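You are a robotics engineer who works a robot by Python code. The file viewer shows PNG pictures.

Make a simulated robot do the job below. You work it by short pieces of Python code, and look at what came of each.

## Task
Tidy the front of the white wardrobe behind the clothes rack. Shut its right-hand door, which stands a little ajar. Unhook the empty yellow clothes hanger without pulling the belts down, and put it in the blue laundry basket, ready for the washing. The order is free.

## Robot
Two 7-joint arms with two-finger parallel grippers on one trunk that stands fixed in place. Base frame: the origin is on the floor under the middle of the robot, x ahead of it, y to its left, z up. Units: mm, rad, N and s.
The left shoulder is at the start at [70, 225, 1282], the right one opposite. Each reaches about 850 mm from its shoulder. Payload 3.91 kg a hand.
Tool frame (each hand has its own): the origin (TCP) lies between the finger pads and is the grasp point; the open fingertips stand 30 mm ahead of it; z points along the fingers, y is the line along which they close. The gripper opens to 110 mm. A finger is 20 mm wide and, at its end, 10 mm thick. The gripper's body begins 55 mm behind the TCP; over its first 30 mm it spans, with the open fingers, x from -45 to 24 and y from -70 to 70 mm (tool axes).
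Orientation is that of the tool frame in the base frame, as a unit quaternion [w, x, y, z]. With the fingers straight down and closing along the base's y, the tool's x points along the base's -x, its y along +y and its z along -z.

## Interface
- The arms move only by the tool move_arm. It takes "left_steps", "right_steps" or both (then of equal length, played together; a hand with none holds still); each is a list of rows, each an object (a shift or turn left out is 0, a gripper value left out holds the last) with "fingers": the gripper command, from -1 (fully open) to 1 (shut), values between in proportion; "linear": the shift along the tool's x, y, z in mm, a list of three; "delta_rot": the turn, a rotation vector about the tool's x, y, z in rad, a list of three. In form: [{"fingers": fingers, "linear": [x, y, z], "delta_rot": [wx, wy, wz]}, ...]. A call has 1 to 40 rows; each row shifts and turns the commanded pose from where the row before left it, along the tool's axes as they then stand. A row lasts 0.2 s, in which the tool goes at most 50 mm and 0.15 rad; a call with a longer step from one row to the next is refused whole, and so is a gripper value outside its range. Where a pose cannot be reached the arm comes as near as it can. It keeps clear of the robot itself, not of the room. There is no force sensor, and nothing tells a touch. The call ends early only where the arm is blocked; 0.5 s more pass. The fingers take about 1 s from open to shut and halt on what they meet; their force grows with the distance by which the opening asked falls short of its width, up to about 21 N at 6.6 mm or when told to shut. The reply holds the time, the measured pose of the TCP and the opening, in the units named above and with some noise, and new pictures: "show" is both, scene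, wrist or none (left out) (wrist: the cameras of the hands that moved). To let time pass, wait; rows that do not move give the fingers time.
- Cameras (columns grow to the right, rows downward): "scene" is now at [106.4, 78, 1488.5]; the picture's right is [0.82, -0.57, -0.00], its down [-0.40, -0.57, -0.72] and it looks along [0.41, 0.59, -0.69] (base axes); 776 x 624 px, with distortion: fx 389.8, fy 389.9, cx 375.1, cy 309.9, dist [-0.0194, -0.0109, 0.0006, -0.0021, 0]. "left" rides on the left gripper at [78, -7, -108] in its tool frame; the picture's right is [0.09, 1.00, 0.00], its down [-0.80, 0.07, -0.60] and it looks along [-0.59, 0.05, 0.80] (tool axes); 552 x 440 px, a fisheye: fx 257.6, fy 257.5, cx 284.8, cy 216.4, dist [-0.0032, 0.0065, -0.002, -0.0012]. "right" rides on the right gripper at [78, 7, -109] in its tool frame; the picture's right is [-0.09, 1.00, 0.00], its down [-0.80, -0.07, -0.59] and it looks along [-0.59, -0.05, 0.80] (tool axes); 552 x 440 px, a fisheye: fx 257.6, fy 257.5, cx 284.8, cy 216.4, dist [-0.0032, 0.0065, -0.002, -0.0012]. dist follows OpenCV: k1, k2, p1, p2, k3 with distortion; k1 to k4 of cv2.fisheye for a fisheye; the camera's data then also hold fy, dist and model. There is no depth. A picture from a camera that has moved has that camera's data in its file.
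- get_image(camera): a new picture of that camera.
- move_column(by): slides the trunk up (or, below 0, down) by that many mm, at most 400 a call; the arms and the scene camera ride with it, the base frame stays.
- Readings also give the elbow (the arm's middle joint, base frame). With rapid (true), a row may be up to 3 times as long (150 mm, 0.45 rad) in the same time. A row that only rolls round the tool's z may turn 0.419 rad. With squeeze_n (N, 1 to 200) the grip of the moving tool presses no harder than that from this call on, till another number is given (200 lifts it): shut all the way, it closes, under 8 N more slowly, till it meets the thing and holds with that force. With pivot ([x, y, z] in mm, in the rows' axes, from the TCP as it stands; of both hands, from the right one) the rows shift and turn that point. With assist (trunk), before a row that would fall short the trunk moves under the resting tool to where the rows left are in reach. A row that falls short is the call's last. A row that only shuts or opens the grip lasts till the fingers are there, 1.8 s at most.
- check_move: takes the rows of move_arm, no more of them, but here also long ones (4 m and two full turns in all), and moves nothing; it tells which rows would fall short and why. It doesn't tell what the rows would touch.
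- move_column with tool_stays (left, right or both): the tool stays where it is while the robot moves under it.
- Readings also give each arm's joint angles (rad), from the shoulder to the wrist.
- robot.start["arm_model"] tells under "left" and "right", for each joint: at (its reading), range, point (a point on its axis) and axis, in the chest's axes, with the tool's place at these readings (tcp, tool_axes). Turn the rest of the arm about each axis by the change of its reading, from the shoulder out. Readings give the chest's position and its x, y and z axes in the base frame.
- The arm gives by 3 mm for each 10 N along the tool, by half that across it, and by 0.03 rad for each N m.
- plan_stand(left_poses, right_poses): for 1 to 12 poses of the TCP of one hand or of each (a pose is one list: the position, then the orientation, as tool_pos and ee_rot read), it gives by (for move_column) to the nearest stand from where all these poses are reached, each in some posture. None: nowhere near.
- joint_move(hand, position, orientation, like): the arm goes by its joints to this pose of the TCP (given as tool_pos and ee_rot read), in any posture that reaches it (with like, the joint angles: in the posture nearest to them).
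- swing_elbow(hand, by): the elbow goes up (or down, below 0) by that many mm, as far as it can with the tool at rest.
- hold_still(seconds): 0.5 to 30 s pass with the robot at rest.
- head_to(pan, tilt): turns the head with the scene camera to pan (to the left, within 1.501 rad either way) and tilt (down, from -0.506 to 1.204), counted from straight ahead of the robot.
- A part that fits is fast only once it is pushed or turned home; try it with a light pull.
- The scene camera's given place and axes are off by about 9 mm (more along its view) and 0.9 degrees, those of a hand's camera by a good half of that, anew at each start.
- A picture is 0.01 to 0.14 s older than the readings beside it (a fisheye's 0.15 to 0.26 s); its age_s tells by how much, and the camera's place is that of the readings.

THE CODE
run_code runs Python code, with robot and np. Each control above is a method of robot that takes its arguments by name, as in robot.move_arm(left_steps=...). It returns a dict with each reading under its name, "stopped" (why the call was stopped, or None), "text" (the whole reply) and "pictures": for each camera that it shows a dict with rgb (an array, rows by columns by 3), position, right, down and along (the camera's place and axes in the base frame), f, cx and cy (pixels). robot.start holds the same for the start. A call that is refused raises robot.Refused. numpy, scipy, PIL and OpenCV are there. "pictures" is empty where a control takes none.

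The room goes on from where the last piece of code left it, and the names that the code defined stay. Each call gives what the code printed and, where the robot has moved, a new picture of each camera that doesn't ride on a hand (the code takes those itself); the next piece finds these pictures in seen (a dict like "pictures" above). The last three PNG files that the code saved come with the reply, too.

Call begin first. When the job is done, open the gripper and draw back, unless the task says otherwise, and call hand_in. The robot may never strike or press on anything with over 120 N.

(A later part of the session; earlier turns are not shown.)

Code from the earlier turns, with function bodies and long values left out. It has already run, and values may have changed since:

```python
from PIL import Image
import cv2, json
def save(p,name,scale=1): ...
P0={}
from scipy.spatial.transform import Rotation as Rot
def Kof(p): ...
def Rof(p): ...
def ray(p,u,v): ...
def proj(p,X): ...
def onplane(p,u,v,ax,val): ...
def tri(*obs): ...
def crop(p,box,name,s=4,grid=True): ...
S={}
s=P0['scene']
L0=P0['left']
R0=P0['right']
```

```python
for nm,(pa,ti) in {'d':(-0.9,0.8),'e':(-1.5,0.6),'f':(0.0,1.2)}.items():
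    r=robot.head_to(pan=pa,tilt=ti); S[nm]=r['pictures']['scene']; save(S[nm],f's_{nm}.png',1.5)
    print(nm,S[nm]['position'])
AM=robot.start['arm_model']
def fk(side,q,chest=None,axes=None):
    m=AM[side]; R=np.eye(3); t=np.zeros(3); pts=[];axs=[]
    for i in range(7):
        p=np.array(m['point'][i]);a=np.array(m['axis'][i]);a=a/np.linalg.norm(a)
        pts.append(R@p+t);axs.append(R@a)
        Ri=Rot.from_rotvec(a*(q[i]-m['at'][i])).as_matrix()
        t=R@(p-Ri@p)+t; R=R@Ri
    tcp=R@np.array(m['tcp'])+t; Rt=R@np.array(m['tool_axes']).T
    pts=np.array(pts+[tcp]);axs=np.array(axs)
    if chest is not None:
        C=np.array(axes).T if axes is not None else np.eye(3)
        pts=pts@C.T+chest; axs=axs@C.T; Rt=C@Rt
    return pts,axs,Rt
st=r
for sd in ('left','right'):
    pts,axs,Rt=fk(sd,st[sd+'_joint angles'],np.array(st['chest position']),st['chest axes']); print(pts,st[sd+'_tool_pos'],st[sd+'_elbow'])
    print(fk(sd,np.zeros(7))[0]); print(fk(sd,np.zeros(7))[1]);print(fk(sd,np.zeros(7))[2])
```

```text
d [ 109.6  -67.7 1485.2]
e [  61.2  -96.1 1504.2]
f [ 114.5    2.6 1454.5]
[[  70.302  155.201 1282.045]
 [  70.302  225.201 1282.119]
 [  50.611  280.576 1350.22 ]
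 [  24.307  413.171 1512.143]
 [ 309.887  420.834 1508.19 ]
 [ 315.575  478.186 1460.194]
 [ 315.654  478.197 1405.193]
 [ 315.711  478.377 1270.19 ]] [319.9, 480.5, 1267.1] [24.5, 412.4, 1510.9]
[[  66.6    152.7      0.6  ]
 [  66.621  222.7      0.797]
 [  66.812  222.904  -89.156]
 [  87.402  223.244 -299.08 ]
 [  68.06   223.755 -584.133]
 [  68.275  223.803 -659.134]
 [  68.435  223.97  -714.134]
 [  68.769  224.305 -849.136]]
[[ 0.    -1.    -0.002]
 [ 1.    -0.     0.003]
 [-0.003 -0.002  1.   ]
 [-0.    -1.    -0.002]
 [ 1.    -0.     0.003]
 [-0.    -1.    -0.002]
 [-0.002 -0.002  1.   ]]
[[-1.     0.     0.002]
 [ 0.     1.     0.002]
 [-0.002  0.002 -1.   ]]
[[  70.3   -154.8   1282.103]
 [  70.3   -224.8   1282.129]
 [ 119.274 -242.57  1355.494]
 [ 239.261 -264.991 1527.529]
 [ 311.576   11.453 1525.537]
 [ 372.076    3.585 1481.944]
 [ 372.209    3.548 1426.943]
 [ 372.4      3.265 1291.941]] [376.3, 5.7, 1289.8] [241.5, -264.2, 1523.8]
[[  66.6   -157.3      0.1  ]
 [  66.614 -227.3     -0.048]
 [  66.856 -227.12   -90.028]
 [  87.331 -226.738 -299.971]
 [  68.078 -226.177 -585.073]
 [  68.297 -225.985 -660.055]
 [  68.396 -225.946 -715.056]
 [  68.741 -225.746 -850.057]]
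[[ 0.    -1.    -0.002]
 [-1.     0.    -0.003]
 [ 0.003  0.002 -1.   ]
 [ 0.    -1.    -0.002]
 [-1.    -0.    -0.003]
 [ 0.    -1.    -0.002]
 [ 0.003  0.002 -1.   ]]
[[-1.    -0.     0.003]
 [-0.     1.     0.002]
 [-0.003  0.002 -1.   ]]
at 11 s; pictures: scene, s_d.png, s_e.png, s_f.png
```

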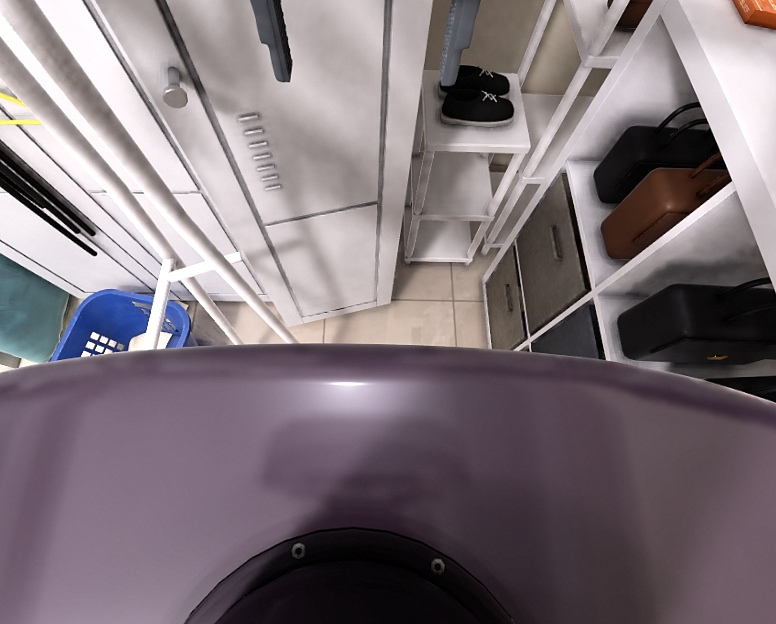

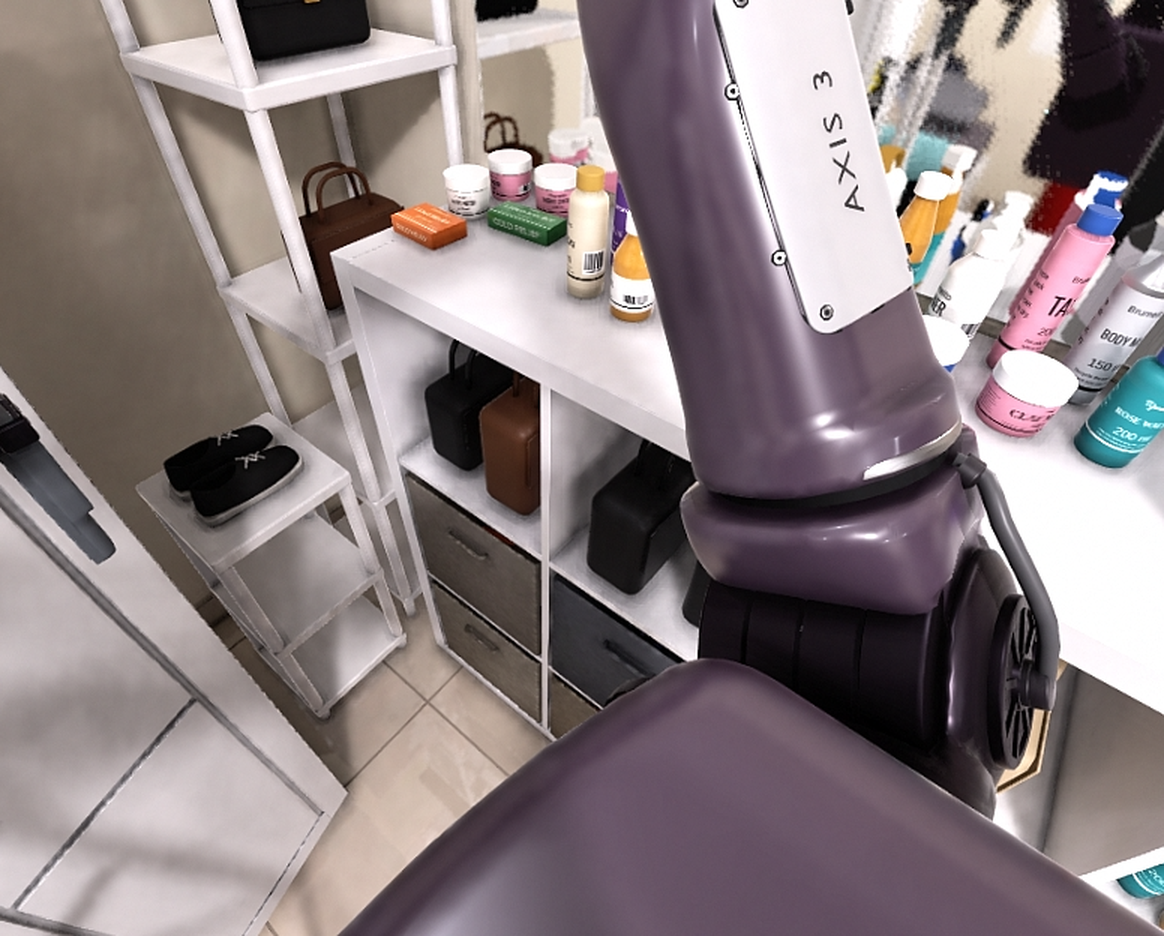

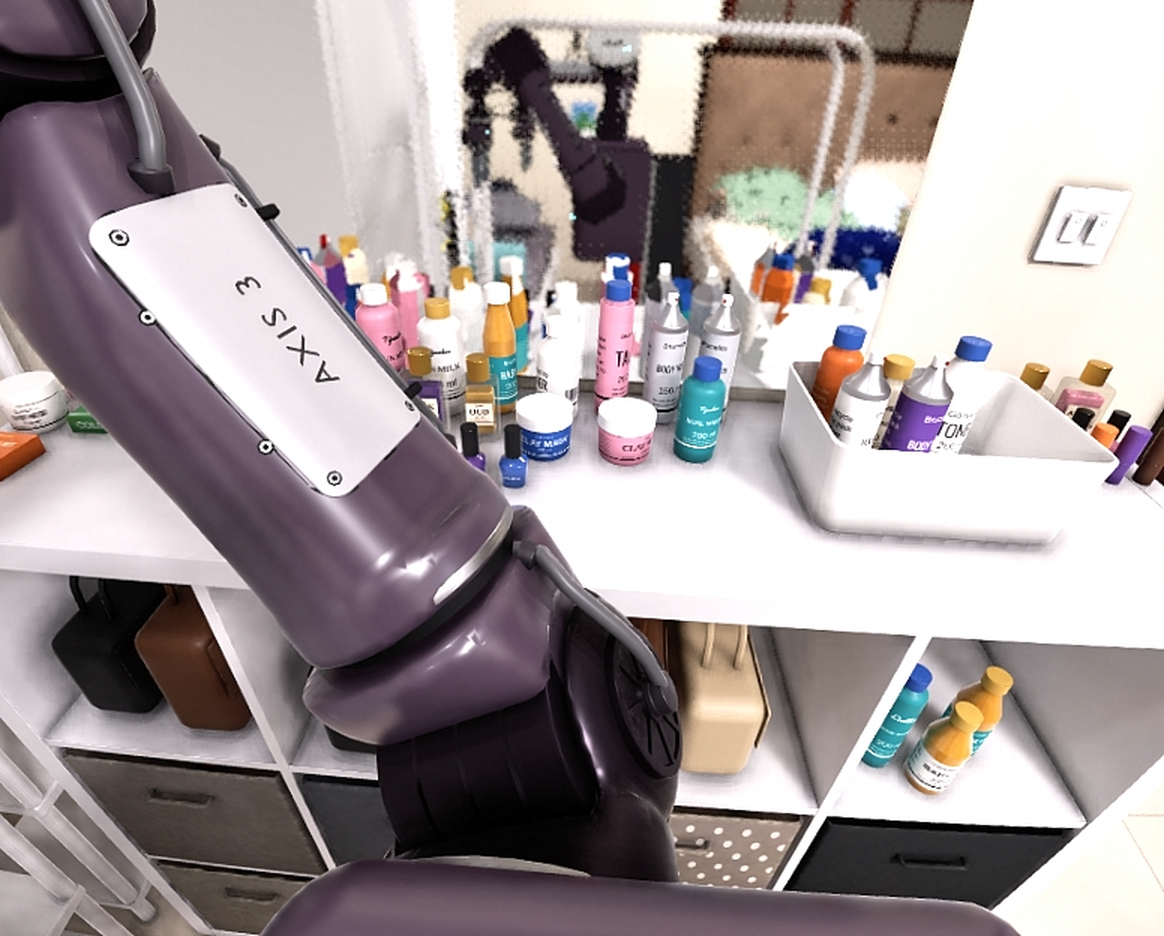

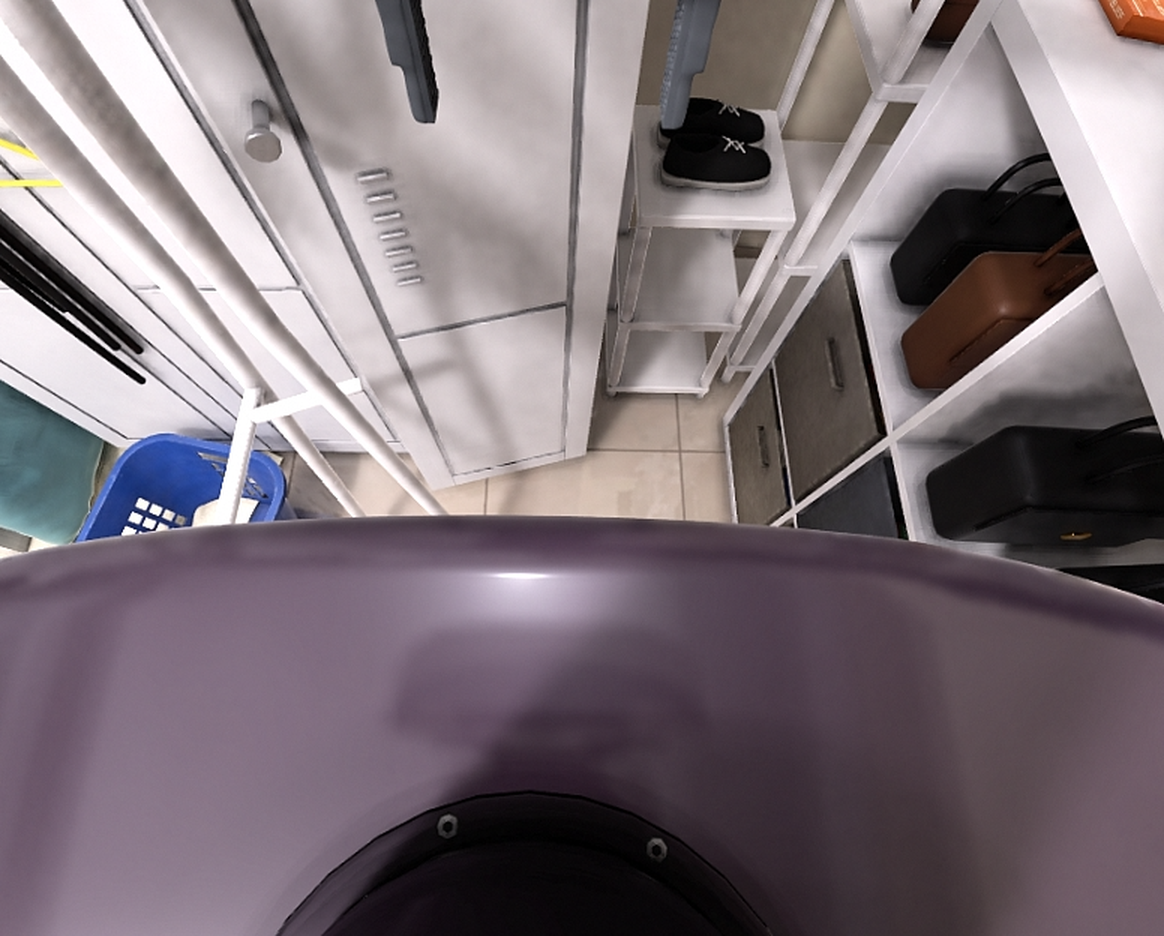

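```python
print('cab floor',onplane(S['f'],724/1.5,418/1.5,2,0),onplane(S['d'],438/1.5,642/1.5,2,0), onplane(R0,338/1.6,240/1.6,2,0))
print('cab top',tri((S['a'],903/1.5,428/1.5),(S['d'],332/1.5,251/1.5)))
for y in (-400,-430,-460): print(onplane(S['a'],903/1.5,428/1.5,1,y),onplane(S['d'],332/1.5,251/1.5,1,y), onplane(S['e'],900/1.5,603/1.5,1,y))
# top rails
for nm,(u,v),y in (('near',(400,120),280),('far',(400,180),395)):
    print(nm,onplane(S['c'],u,v,1,y))
print(onplane(S['b'],150/1.5,295/1.5,1,280),onplane(S['b'],150/1.5,355/1.5,1,395))
print('uprights',onplane(S['b'],452/1.5,700/1.5,0,445),onplane(S['b'],388/1.5,700/1.5,0,445))
print('uprights',onplane(S['c'],775,225,0,445))
for u,v in ((577,0),(540,160),(470,380),(452,450),(431,578)): print('near up',onplane(s,u,v,0,445))
for u,v in ((513,0),(480,170),(455,310),(425,400),(392,505)): print('far up',onplane(s,u,v,0,445))
for u,v in ((398,0),(394,100),(390,200)): print('mid bar',onplane(L0,u/1.6,v/1.6,2,798))
print('low bar',onplane(L0,414/1.6,5/1.6,2,20),onplane(L0,406/1.6,138/1.6,2,20))
print('base',[onplane(L0,u/1.6,v/1.6,2,200) for u,v in ((385,20),(350,65),(300,88))])
# sift matches
sift=cv2.SIFT_create(4000,contrastThreshold=0.02)
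def feats(p):
    g=cv2.cvtColor(p['rgb'],cv2.COLOR_RGB2GRAY); return sift.detectAndCompute(g,None)
imgs={'s':s,**S}
F={k:feats(v) for k,v in imgs.items()}
import itertools
for a,b in itertools.combinations(imgs,2):
    m=cv2.BFMatcher().knnMatch(F[a][1],F[b][1],k=2); g=[x for x,y in m if x.distance<0.7*y.distance]
    print(a,b,len(g))
```

```text
cab floor [ 814.243 -446.068    0.   ] [ 849.462 -461.047    0.   ] [ 803.109 -474.072   -0.   ]
cab top (array([ 850.933, -478.64 , 1098.215]), [10.8, 10.8])
[ 743.763 -400.    1152.594] [ 700.953 -400.    1183.892] [-160.974 -400.    1189.367]
[ 787.733 -430.    1126.45 ] [ 754.34 -430.   1156.69] [-182.906 -430.    1158.287]
[ 831.703 -460.    1100.306] [ 807.728 -460.    1129.488] [-204.839 -460.    1127.208]
near [  85.154  280.    1620.35 ]
far [ 100.805  395.    1621.181]
[ 255.785  280.    1625.65 ] [ 312.079  395.    1623.469]
uprights [ 445.     297.553 1410.042] [ 445.     354.663 1398.75 ]
uprights [ 445.     420.718 1597.35 ]
near up [ 445.     294.085 1460.701]
near up [ 445.     288.064 1337.214]
near up [445.    298.101 975.493]
near up [445.    294.134 744.334]
near up [445.    230.993 -80.785]
far up [ 445.     355.362 1455.449]
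far up [ 445.     357.994 1301.526]
far up [ 445.     355.543 1086.008]
far up [445.    387.214 807.462]
far up [445.    462.542  61.435]
mid bar [125.456 388.959 798.   ]
mid bar [268.133 393.12  798.   ]
mid bar [414.116 393.419 798.   ]
low bar [-15.285 324.743  20.   ] [428.253 329.797  20.   ]
base [array([ 64.283, 271.285, 200.   ]), array([194.312, 183.256, 200.   ]), array([255.293,  39.615, 200.   ])]
s a 57
s b 51
s c 128
s d 32
s e 24
s f 73
a b 27
a c 20
a d 83
a e 50
a f 116
b c 44
b d 17
b e 30
b f 7
c d 29
c e 24
c f 29
d e 68
d f 76
e f 39
at 11 s; pictures: none, as the robot has not moved
```

```python
ST={'r':r}
def upd(r):
    ST['r']=r; return r
def q2R(q): return Rot.from_quat([q[1],q[2],q[3],q[0]]).as_matrix()
def R2q(R):
    q=Rot.from_matrix(R).as_quat(); return [float(q[3]),float(q[0]),float(q[1]),float(q[2])]
def pose(sd): r=ST['r']; return np.array(r[sd+'_tool_pos'],float),q2R(r[sd+'_ee_rot'])
def frame(z,x):
    z=np.array(z,float);z/=np.linalg.norm(z);x=np.array(x,float);x=x-z*(x@z);x/=np.linalg.norm(x)
    return np.array([x,np.cross(z,x),z]).T
def rows_to(p0,R0,p1,R1,step=25,rstep=0.1,fingers=None,n=None):
    rv=Rot.from_matrix(R0.T@R1).as_rotvec(); d=np.array(p1,float)-p0
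    if n is None: n=max(1,int(np.ceil(max(np.linalg.norm(d)/step,np.linalg.norm(rv)/rstep))))
    rows=[];R=R0.copy()
    for i in range(n):
        row={'linear':[float(v) for v in R.T@d/n],'delta_rot':[float(v) for v in rv/n]}
        if fingers is not None: row['fingers']=fingers
        rows.append(row);R=R@Rot.from_rotvec(rv/n).as_matrix()
    return rows
def status(sd):
    r=ST['r'];p,R=pose(sd)
    print(sd,'tcp',p,'z',R[:,2],'x',R[:,0],'w',r[sd+'_gripper_width'],'\n  q',r[sd+'_joint angles'],'elbow',r[sd+'_elbow'],'chest',r['chest position'],'stop',r['stopped'])
def go(sd,p1,R1=None,step=25,rstep=0.1,fingers=None,quiet=False,**kw):
    p0,R0=pose(sd)
    if R1 is None: R1=R0
    rows=rows_to(p0,R0,p1,R1,step,rstep,fingers)
    for i in range(0,len(rows),40):
        r=upd(robot.move_arm(**{sd+'_steps':rows[i:i+40]},**kw))
        if r['stopped']: break
    if not quiet or r['stopped']: status(sd)
    return r
def chk(sd,p1,R1,step=25,rstep=0.1):
    p0,R0=pose(sd); r=robot.check_move(**{sd+'_steps':rows_to(p0,R0,p1,R1,step,rstep)}); print(r['text']); return r
def snap(c):
    r=robot.get_image(camera=c); return r['pictures'][c]
Rfwd=frame([1,0,0],[0,0,-1])
c=chk('right',[470,60,1230],Rfwd)
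print(c.keys())
c=chk('left',[520,600,1150],Rfwd)
```

```text
right hand would fall short: row 1, 2, 3, 4, 5, 6, 7, 8, 9, 10, 11, 12, 13, 14, 15, 16 (row 1: joint 5, 7 at its end (1 is at the shoulder); short by 6.0 mm and 0.087 rad; another posture of the arm reaches the last pose; with assist the robot looks for a place from which the rows are in reach)
dict_keys(['stopped', 'text', 'right hand would fall short', 'pictures'])
every row is in reach
at 11 s; pictures: scene
```

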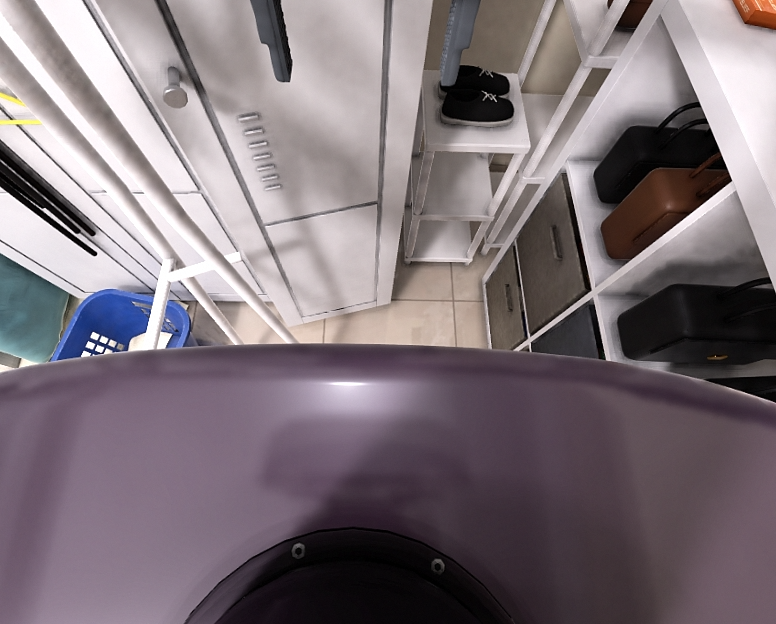

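```python
from scipy.optimize import least_squares
LIM=np.array(AM['left']['range'])
def chest(): return np.array(ST['r']['chest position'],float),ST['r']['chest axes']
def segd(p1,q1,p2,q2):
    d1=q1-p1;d2=q2-p2;r=p1-p2;a=d1@d1;e=d2@d2;f=d2@r;c=d1@r;b=d1@d2;den=a*e-b*b
    s=np.clip((b*f-c*e)/den,0,1) if den>1e-9 else 0.
    t=(b*s+f)/e
    if t<0: t=0;s=np.clip(-c/a,0,1)
    elif t>1: t=1;s=np.clip((b-c)/a,0,1)
    return np.linalg.norm(p1+d1*s-p2-d2*t)
A=lambda *a:np.array(a,float)
OBS={'midbar':(A(-700,390,798),A(445,393,798),15),'upN':(A(445,285,600),A(445,290,1620),16),'upF':(A(445,375,600),A(445,360,1620),22),
 'upNl':(A(440,220,30),A(445,285,700),18),'upFl':(A(440,450,30),A(445,385,800),18),'cross':(A(466,260,797),A(435,395,798),15),
 'topN':(A(-700,285,1620),A(445,290,1620),16),'topF':(A(-700,370,1615),A(445,370,1615),22),'low':(A(-700,328,25),A(440,330,25),15),'foot':(A(440,130,20),A(440,540,20),15)}
def caps(sd,q,ch=None):
    c,ax=chest()
    if ch is not None: c=np.array([c[0],c[1],ch])
    P,ax_,R=fk(sd,q,c,ax); T=P[7]; sg=1 if sd=='left' else -1
    return {'upper':(P[1],P[3],58),'elbow':(P[3]-ax_[3]*25,P[3]+ax_[3]*25,58),'fore':(P[3],P[4],45),'w5':(P[4]-ax_[4]*15,P[4]+ax_[4]*15,50),'wrist':(P[4],P[5],48),'flange':(P[5],T-R[:,2]*100,45),
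      'body':(T+R@A(-10,-55,-85),T+R@A(-10,55,-85),40),'cam':(T+R@A(40,0,-125),T+R@A(88,0,-120),28),'fing':(T+R@A(0,0,-55),T+R@A(0,0,20),18)},P,R
def clear(sd,q,ch=None,top=3):
    C,P,R=caps(sd,q,ch); out=[]
    for k,(a,b,r) in C.items():
        for n,(c,d,r2) in OBS.items(): out.append((round(segd(a,b,c,d)-r-r2),k,n))
        if k!='fing': out.append((round(660-max(a[0],b[0])-r),k,'wardrobe'))
        for e in (a,b): out.append((round(np.hypot(max(e[1]+450,0),max(e[2]-1130,0) if e[1]>-580 else 0)-r),k,'cabinet'))
    out.sort(); return out[:top]
def ik(sd,p,R,q0,ch=None,w=0.02,margin=0.05,qref=None):
    c,ax=chest()
    if ch is not None: c=np.array([c[0],c[1],ch])
    q0=np.clip(q0,LIM[:,0]+margin+1e-4,LIM[:,1]-margin-1e-4); qref=q0 if qref is None else qref
    def f(q):
        P,_,Rt=fk(sd,q,c,ax); return np.r_[(P[7]-p)/10,Rot.from_matrix(R.T@Rt).as_rotvec()*30,w*(q-qref)]
    s_=least_squares(f,q0,bounds=(LIM[:,0]+margin,LIM[:,1]-margin),max_nfev=60); e=f(s_.x)
    return s_.x,np.linalg.norm(e[:3])*10,np.linalg.norm(e[3:6])/30
def qnow(sd): return np.array(ST['r'][sd+'_joint angles'])
print(clear('left',qnow('left')),clear('right',qnow('right')))
rng=np.random.default_rng(0)
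for nm,R in {'camdown':Rfwd,'camright':frame([1,0,0],[0,-1,0]),'camleft':frame([1,0,0],[0,1,0]),'camup':frame([1,0,0],[0,0,1])}.items():
    for p in (A(470,40,1250),):
        q,e1,e2=ik('right',p,R,qnow('right')); print(nm,q,round(e1,1),round(e2,3),caps('right',q)[1][3],clear('right',q,top=2))
        for k in range(4):
            q,e1,e2=ik('right',p,R,rng.uniform(LIM[:,0],LIM[:,1]),margin=0.2)
            if e1<2: print('    ',q,caps('right',q)[1][3],clear('right',q,top=1))
```

```text
[(10, 'elbow', 'topF'), (32, 'upper', 'topF'), (41, 'w5', 'topF')] [(183, 'body', 'upN'), (214, 'upper', 'cabinet'), (225, 'w5', 'topN')]
camdown [ 1.293  0.304 -1.334  2.175 -0.696 -1.887  2.012] 0.0 0.0 [ 352.438 -295.955 1206.393] [(110, 'elbow', 'cabinet'), (114, 'upper', 'cabinet')]
camright [ 2.723 -0.351 -2.081  2.128 -1.416 -0.516  2.524] 14.3 0.062 [ 191.342 -105.176 1529.964] [(197, 'body', 'upN'), (206, 'flange', 'upN')]
camleft [ 1.903  0.236 -2.035  2.177  0.674 -1.885  2.952] 0.0 0.0 [ 352.847 -277.628 1370.269] [(142, 'cam', 'upN'), (198, 'flange', 'upN')]
camup [ 2.723 -0.351 -2.081  2.128 -1.416 -0.516  0.954] 14.3 0.061 [ 191.302 -105.176 1529.984] [(154, 'body', 'upN'), (206, 'flange', 'upN')]
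at 11 s; pictures: none, as the robot has not moved
```

```python
r=upd(robot.move_column(by=-140)); status('left');status('right')
r=upd(robot.head_to(pan=0.7,tilt=0.5)); S['g']=r['pictures']['scene']
L1=snap('left');R1=snap('right')
save(S['g'],'s_g.png',1.8);save(L1,'l1.png',1.6)
r=upd(robot.head_to(pan=1.3,tilt=0.0)); S['h']=r['pictures']['scene']
r=upd(robot.head_to(pan=0.3,tilt=0.6)); S['i']=r['pictures']['scene']
save(S['h'],'s_h.png',1.5)
```

```text
left tcp [ 319.4  480.4 1129.4] z [-0.002 -0.002 -1.   ] x [-1.     0.002  0.002] w 110.1 
  q [0.281, 2.477, -0.206, 1.855, -1.464, 0.874, 1.672] elbow [22.2, 411.6, 1373.3] chest [2.8, 1.8, 1141.9] stop None
right tcp [ 375.9    4.4 1150.5] z [-0.002 -0.002 -1.   ] x [-1.     0.     0.002] w 110.0 
  q [2.55, 0.201, -1.787, 1.698, -1.463, 0.946, 3.014] elbow [235.0, -265.0, 1385.2] chest [2.8, 1.8, 1141.9] stop None
at 18 s; pictures: scene, s_g.png, l1.png, s_h.png
```

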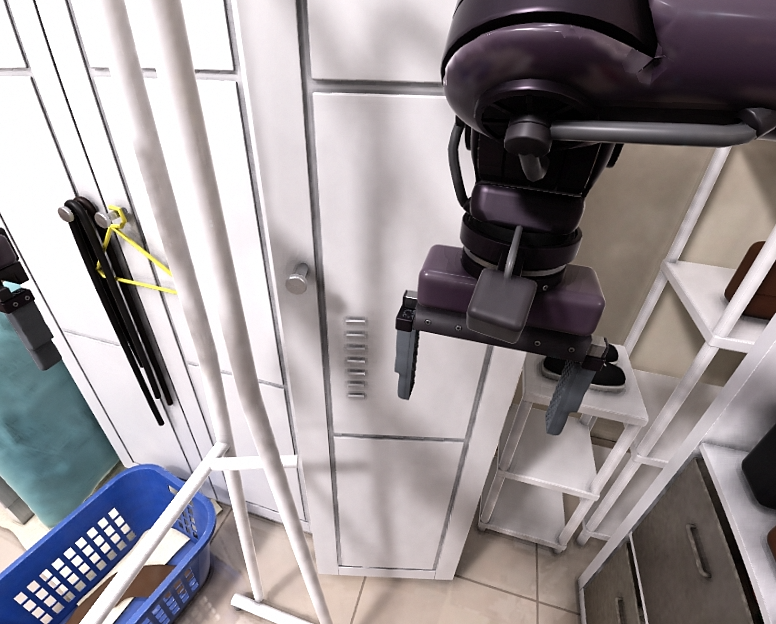

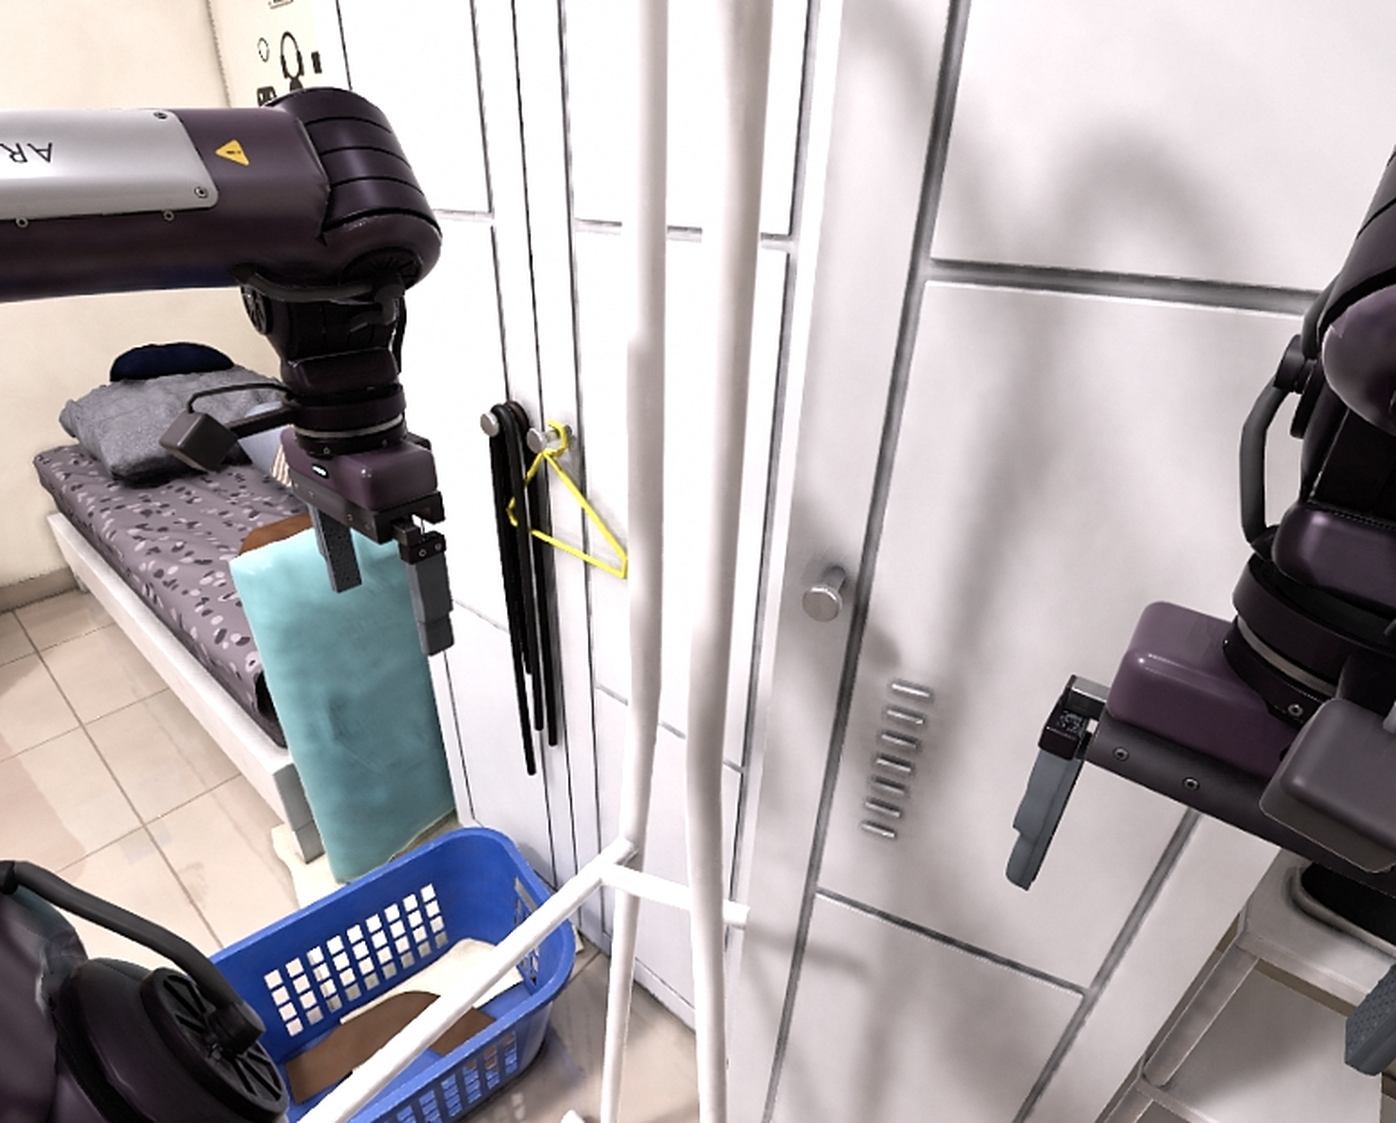

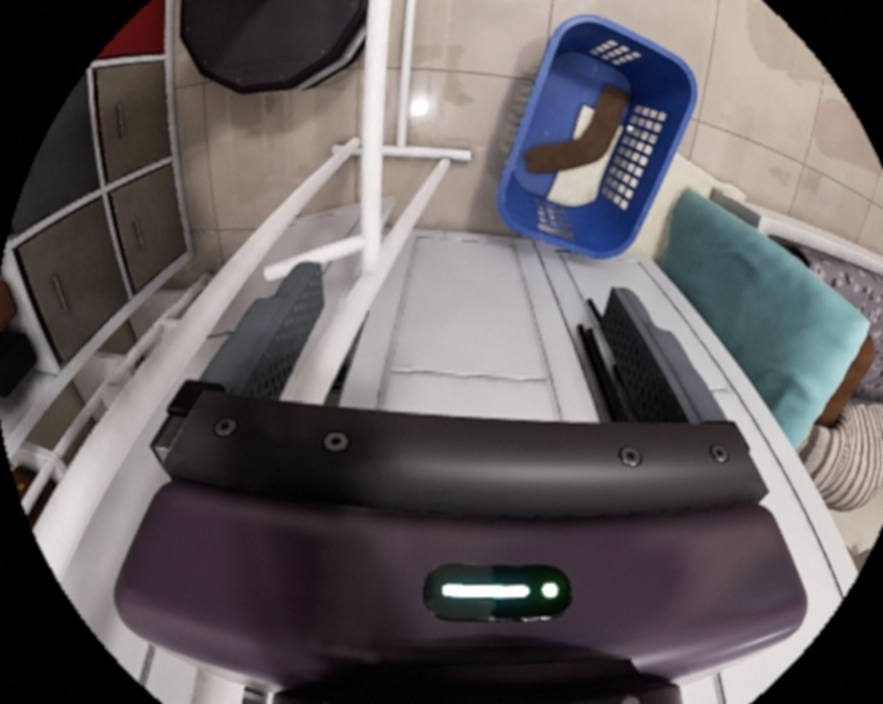

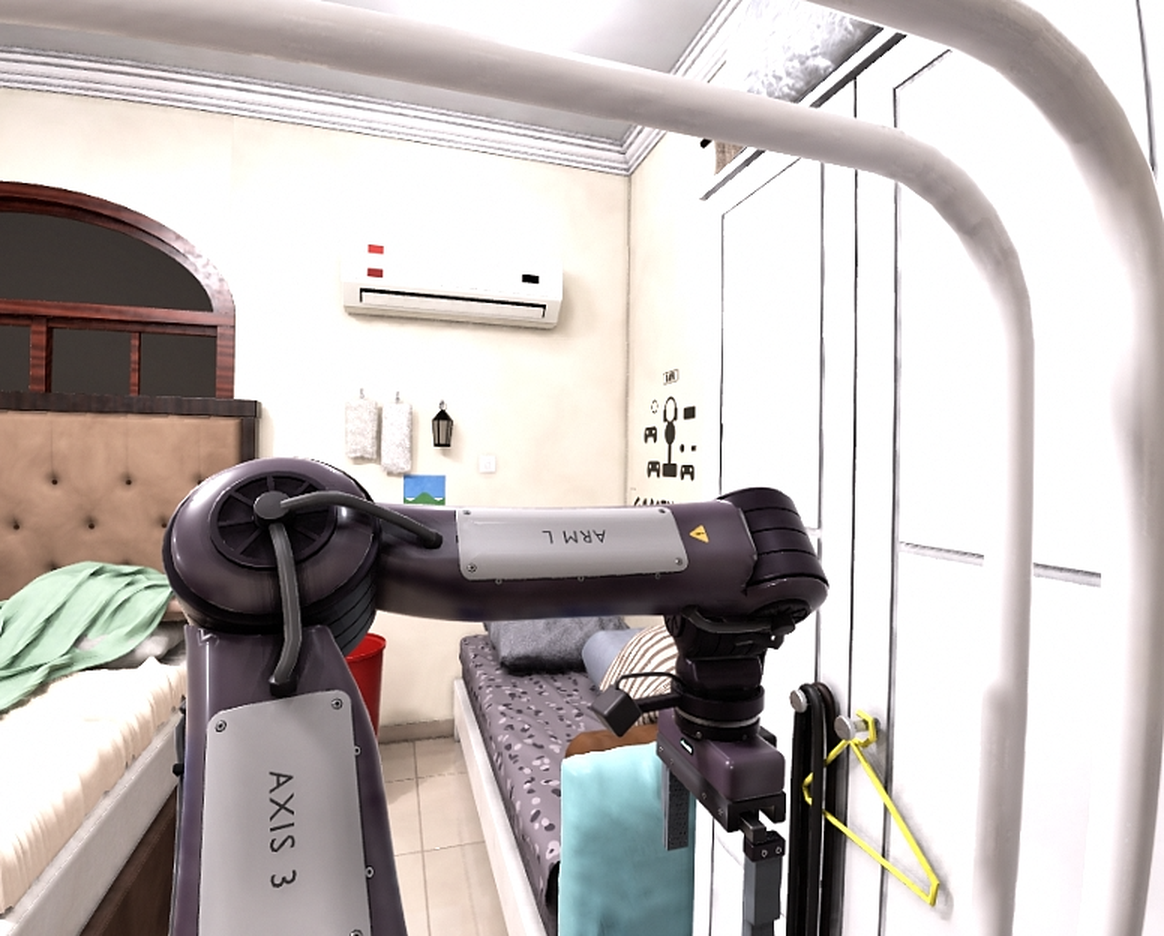

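```python
print(clear('left',qnow('left')))
for nm,R in {'camdown':Rfwd,'camright':frame([1,0,0],[0,-1,0]),'camleft':frame([1,0,0],[0,1,0])}.items():
    q=qnow('left')
    for p in (A(500,600,1000),A(640,630,980),A(640,520,1000)):
        q,e1,e2=ik('left',p,R,q,margin=0.1); print(nm,p,q,round(e1,1),round(e2,3),caps('left',q)[1][3],clear('left',q,top=4))
for pit in (0,0.4,0.7):
  for yaw in (0,0.3):
    z=A(np.cos(pit)*np.cos(yaw),np.cos(pit)*np.sin(yaw),-np.sin(pit))
    for xx in ([0,-1,0],[0,0,1]):
        R=frame(z,xx);q,e1,e2=ik('right',A(500,100,1200),R,qnow('right'),margin=0.1);q2,e3,e4=ik('right',A(650,130,1200),R,q,margin=0.1)
        print(pit,yaw,xx,q,round(e1),caps('right',q)[1][3],q2,round(e3),clear('right',q2,top=1))
```

```text
[(70, 'body', 'upF'), (73, 'w5', 'upF'), (77, 'wrist', 'upF')]
camdown [ 500.  600. 1000.] [ 0.502  1.84  -1.318  1.636  0.826  0.084  1.759] 0.0 0.0 [  44.527  518.899 1197.969] [(117, 'body', 'upF'), (168, 'flange', 'upF'), (189, 'cam', 'upF'), (191, 'fing', 'upF')]
camdown [640. 630. 980.] [ 0.83   1.362 -1.233  1.102  0.426  0.276  1.619] 0.0 0.0 [ 133.579  514.072 1092.437] [(65, 'body', 'wardrobe'), (75, 'flange', 'wardrobe'), (112, 'cam', 'wardrobe'), (162, 'w5', 'upF')]
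camdown [ 640.  520. 1000.] [ 0.833  1.46  -1.234  1.528  0.403 -0.042  1.513] 0.0 0.0 [ 112.321  520.62  1112.05 ] [(65, 'body', 'wardrobe'), (75, 'flange', 'wardrobe'), (81, 'wrist', 'upF'), (84, 'body', 'upF')]
camright [ 500.  600. 1000.] [ 2.046  2.016 -2.28   1.697  0.183  0.269  2.902] 0.0 0.0 [ -27.128  501.836 1077.545] [(107, 'cam', 'upF'), (168, 'flange', 'upF'), (180, 'body', 'upF'), (190, 'cam', 'upN')]
camright [640. 630. 980.] [ 2.283  1.765 -2.466  1.5    0.079  0.183  2.902] 73.2 0.146 [  45.294  521.314 1100.368] [(105, 'cam', 'upF'), (122, 'body', 'wardrobe'), (137, 'flange', 'wardrobe'), (173, 'cam', 'wardrobe')]
camright [ 640.  520. 1000.] [ 2.123  1.675 -2.466  1.738  0.309 -0.086  2.902] 47.7 0.136 [  61.77   524.203 1118.799] [(13, 'cam', 'upF'), (74, 'flange', 'upF'), (76, 'wrist', 'upF'), (96, 'cam', 'upN')]
camleft [ 500.  600. 1000.] [ 0.241  1.864 -1.143  1.622  0.91   0.038  0.245] 0.0 0.0 [  61.13   517.013 1211.269] [(160, 'body', 'upF'), (168, 'flange', 'upF'), (190, 'body', 'cross'), (191, 'body', 'midbar')]
camleft [640. 630. 980.] [ 0.68   1.349 -1.025  1.109  0.37   0.294 -0.01 ] 0.0 0.0 [ 129.636  513.4   1084.265] [(65, 'body', 'wardrobe'), (75, 'flange', 'wardrobe'), (112, 'cam', 'wardrobe'), (161, 'w5', 'upF')]
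camleft [ 640.  520. 1000.] [ 0.658  1.451 -1.037  1.53   0.381 -0.035 -0.08 ] 0.0 0.0 [ 109.989  520.318 1106.385] [(65, 'body', 'wardrobe'), (75, 'flange', 'wardrobe'), (81, 'wrist', 'upF'), (83, 'w5', 'upF')]
0 0 [0, -1, 0] [ 2.727 -0.301 -1.993  1.827 -1.366 -0.454  2.161] 5 [ 190.195 -118.951 1396.115] [ 2.233 -0.256 -2.009  1.24  -1.104 -0.77   1.508] 0 [(55, 'body', 'wardrobe')]
0 0 [0, 0, 1] [ 2.728 -0.301 -1.993  1.827 -1.366 -0.454  0.59 ] 5 [ 190.151 -118.952 1396.136] [ 2.263 -0.277 -2.05   1.243 -1.097 -0.729 -0.021] 0 [(55, 'body', 'wardrobe')]
0 0.3 [0, -1, 0] [ 2.858 -0.178 -2.129  2.033 -0.935 -0.632  2.051] 0 [ 161.539 -155.498 1419.696] [ 2.479 -0.182 -2.32   1.512 -0.557 -0.634  1.524] 0 [(54, 'body', 'wardrobe')]
0 0.3 [0, 0, 1] [ 0.728 -0.301 -1.01   1.983  1.32  -0.962  2.438] 0 [ 264.81  -120.204  939.066] [ 0.802 -0.301 -0.724  1.597  0.672 -0.857  2.902] 23 [(54, 'body', 'wardrobe')]
0.4 0 [0, -1, 0] [ 2.848 -0.212 -2.018  1.746 -1.09   0.024  1.94 ] 0 [ 161.508 -144.773 1416.783] [ 2.346 -0.286 -2.029  1.085 -1.099 -0.184  1.415] 0 [(27, 'body', 'wardrobe')]
0.4 0 [0, 0, 1] [ 2.867 -0.22  -2.032  1.75  -1.069  0.037  0.38 ] 0 [ 156.448 -142.484 1417.747] [ 2.35  -0.288 -2.035  1.086 -1.095 -0.178 -0.151] 0 [(52, 'body', 'wardrobe')]
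0.4 0.3 [0, -1, 0] [ 2.794  0.033 -2.033  1.919 -0.846 -0.159  1.817] 0 [ 180.369 -217.479 1421.504] [ 2.46  -0.11  -2.173  1.352 -0.684 -0.117  1.464] 0 [(25, 'body', 'wardrobe')]
0.4 0.3 [0, 0, 1] [ 2.014 -0.301  0.42   0.135  0.009 -1.416  2.902] 260 [ 322.785 -144.079 1282.395] [ 1.816 -0.301  0.379  0.135 -0.117 -0.995  2.902] 169 [(-149, 'body', 'wardrobe')]
0.7 0 [0, -1, 0] [ 2.796 -0.156 -2.019  1.591 -1.059  0.34   1.756] 0 [ 177.217 -160.94  1415.344] [ 2.129 -0.301 -1.595  0.699 -1.366 -0.243  0.977] 5 [(3, 'body', 'wardrobe')]
0.7 0 [0, 0, 1] [ 2.853 -0.18  -2.073  1.607 -0.978  0.384  0.229] 0 [ 161.972 -154.368 1419.265] [ 2.129 -0.301 -1.596  0.699 -1.366 -0.242 -0.594] 5 [(21, 'cam', 'wardrobe')]
0.7 0.3 [0, -1, 0] [ 2.725  0.056 -1.98   1.732 -0.905  0.213  1.718] 0 [ 198.547 -223.852 1413.705] [ 2.439 -0.198 -2.179  1.083 -0.788  0.331  1.429] 0 [(-3, 'body', 'wardrobe')]
0.7 0.3 [0, 0, 1] [ 2.041 -0.301  0.361  0.135  0.129 -1.66   2.902] 231 [ 318.472 -143.036 1289.332] [ 1.877 -0.301  0.365  0.135  0.014 -1.301  2.902] 152 [(-125, 'cam', 'wardrobe')]
at 18 s; pictures: none, as the robot has not moved
```

```python
LP=[L0,L1]
def pitchR(a,yaw=0): # a: angle from straight down toward +x
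    return Rot.from_euler('z',yaw).as_matrix()@frame([np.sin(a),0,-np.cos(a)],[-np.cos(a),0,-np.sin(a)])
r=go('left',A(340,620,1110),pitchR(0.2)); print(clear('left',qnow('left'))); LP.append(snap('left'))
if not r['stopped']:
    r=go('left',A(420,640,1060),pitchR(0.8)); print(clear('left',qnow('left'))); LP.append(snap('left'))
save(LP[2],'l2.png',1.6);save(LP[-1],'l3.png',1.6)
```

```text
left tcp [ 339.8  617.7 1110.4] z [ 0.199  0.    -0.98 ] x [-0.98  -0.002 -0.199] w 110.1 
  q [0.253, 2.367, -0.469, 1.504, -1.236, 0.815, 1.433] elbow [32.2, 439.5, 1345.8] chest [2.9, 2.5, 1140.9] stop None
[(164, 'body', 'upF'), (165, 'w5', 'upF'), (176, 'elbow', 'topF')]
left tcp [ 418.2  639.7 1061.2] z [ 0.718  0.001 -0.696] x [-0.696 -0.002 -0.718] w 110.1 
  q [0.918, 2.103, -0.953, 1.667, -0.716, 0.457, 1.576] elbow [-31.2, 491.3, 1234.8] chest [2.6, 2.8, 1140.6] stop None
[(169, 'body', 'upF'), (222, 'flange', 'upF'), (229, 'fing', 'upF')]
at 22 s; pictures: scene, l2.png, l3.png
```

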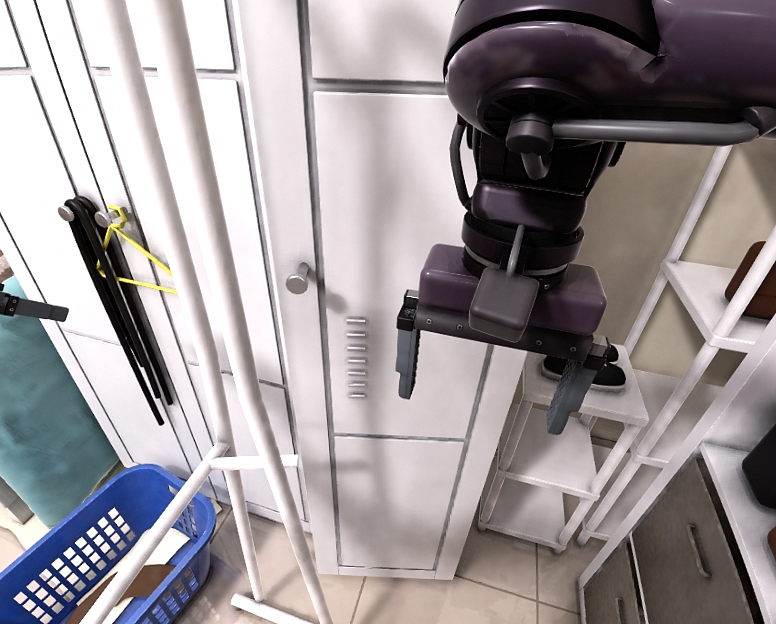

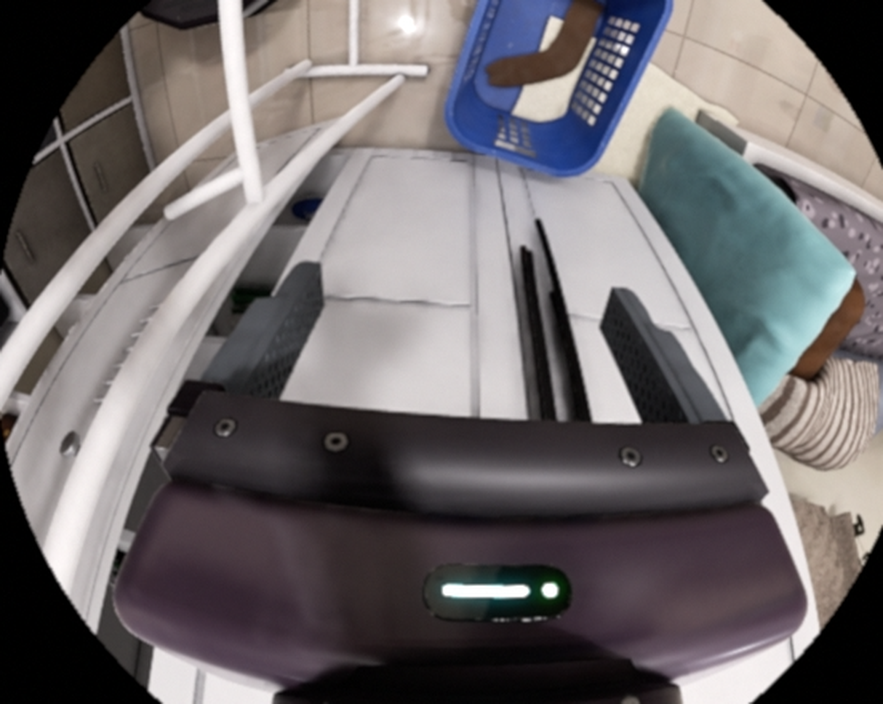

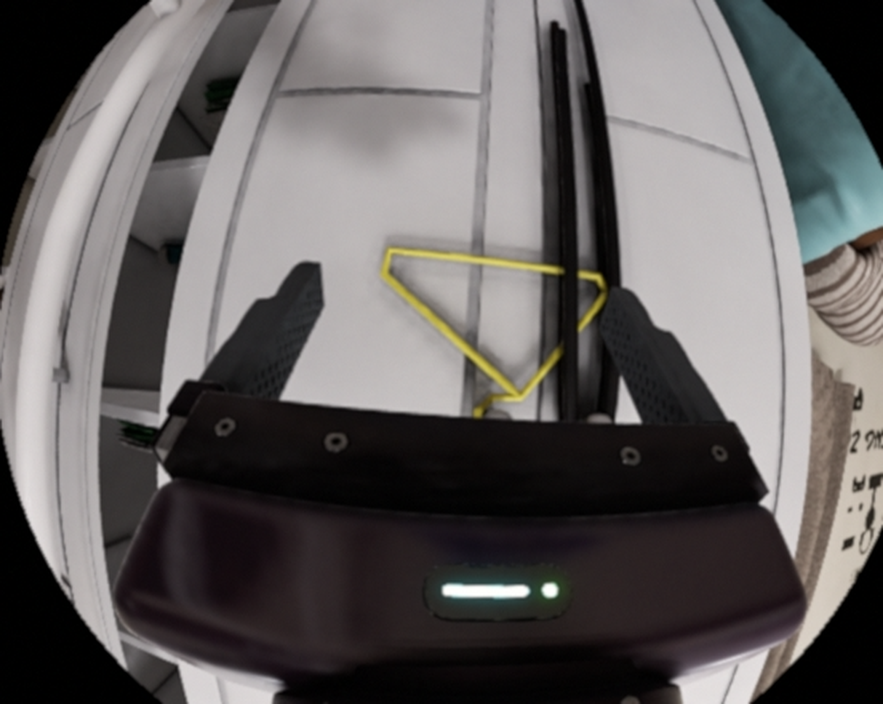

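```python
LS=[None,None,None,None]
for p,R in ((A(480,700,1060),pitchR(1.3)),(A(500,600,1060),pitchR(np.pi/2)),(A(500,780,1030),pitchR(np.pi/2,0.1))):
    r=go('left',p,R); print(clear('left',qnow('left')))
    if r['stopped']: break
    robot.hold_still(seconds=0.5); LP.append(snap('left'))
for i in (4,5,6): save(LP[i],f'l{i}.png',2)
```

```text
left tcp [ 480.2  701.  1061.1] z [ 0.963 -0.006 -0.27 ] x [-0.27   0.005 -0.963] w 110.1 
  q [1.225, 1.925, -1.417, 1.436, -0.077, 0.492, 1.581] elbow [-7.6, 513.7, 1174.5] chest [3.8, 2.9, 1142.4] stop None
[(218, 'body', 'upF'), (221, 'body', 'wardrobe'), (234, 'flange', 'wardrobe')]
left tcp [ 499.6  597.7 1061.5] z [1.    0.008 0.006] x [ 0.006 -0.003 -1.   ] w 110.1 
  q [1.328, 1.965, -1.698, 1.782, 0.374, 0.176, 1.592] elbow [-27.0, 507.4, 1166.4] chest [2.4, 3.0, 1141.4] stop None
[(114, 'body', 'upF'), (166, 'flange', 'upF'), (186, 'cam', 'upF')]
left tcp [ 499.   780.9 1028. ] z [ 0.996  0.093 -0.004] x [-0.004 -0.003 -1.   ] w 110.1 
  q [1.34, 1.618, -1.92, 0.923, 0.668, 0.485, 1.965] elbow [73.7, 526.3, 1131.1] chest [2.5, 3.5, 1141.4] stop None
[(204, 'body', 'wardrobe'), (219, 'flange', 'wardrobe'), (256, 'cam', 'wardrobe')]
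at 30 s; pictures: scene, l4.png, l5.png, l6.png
```

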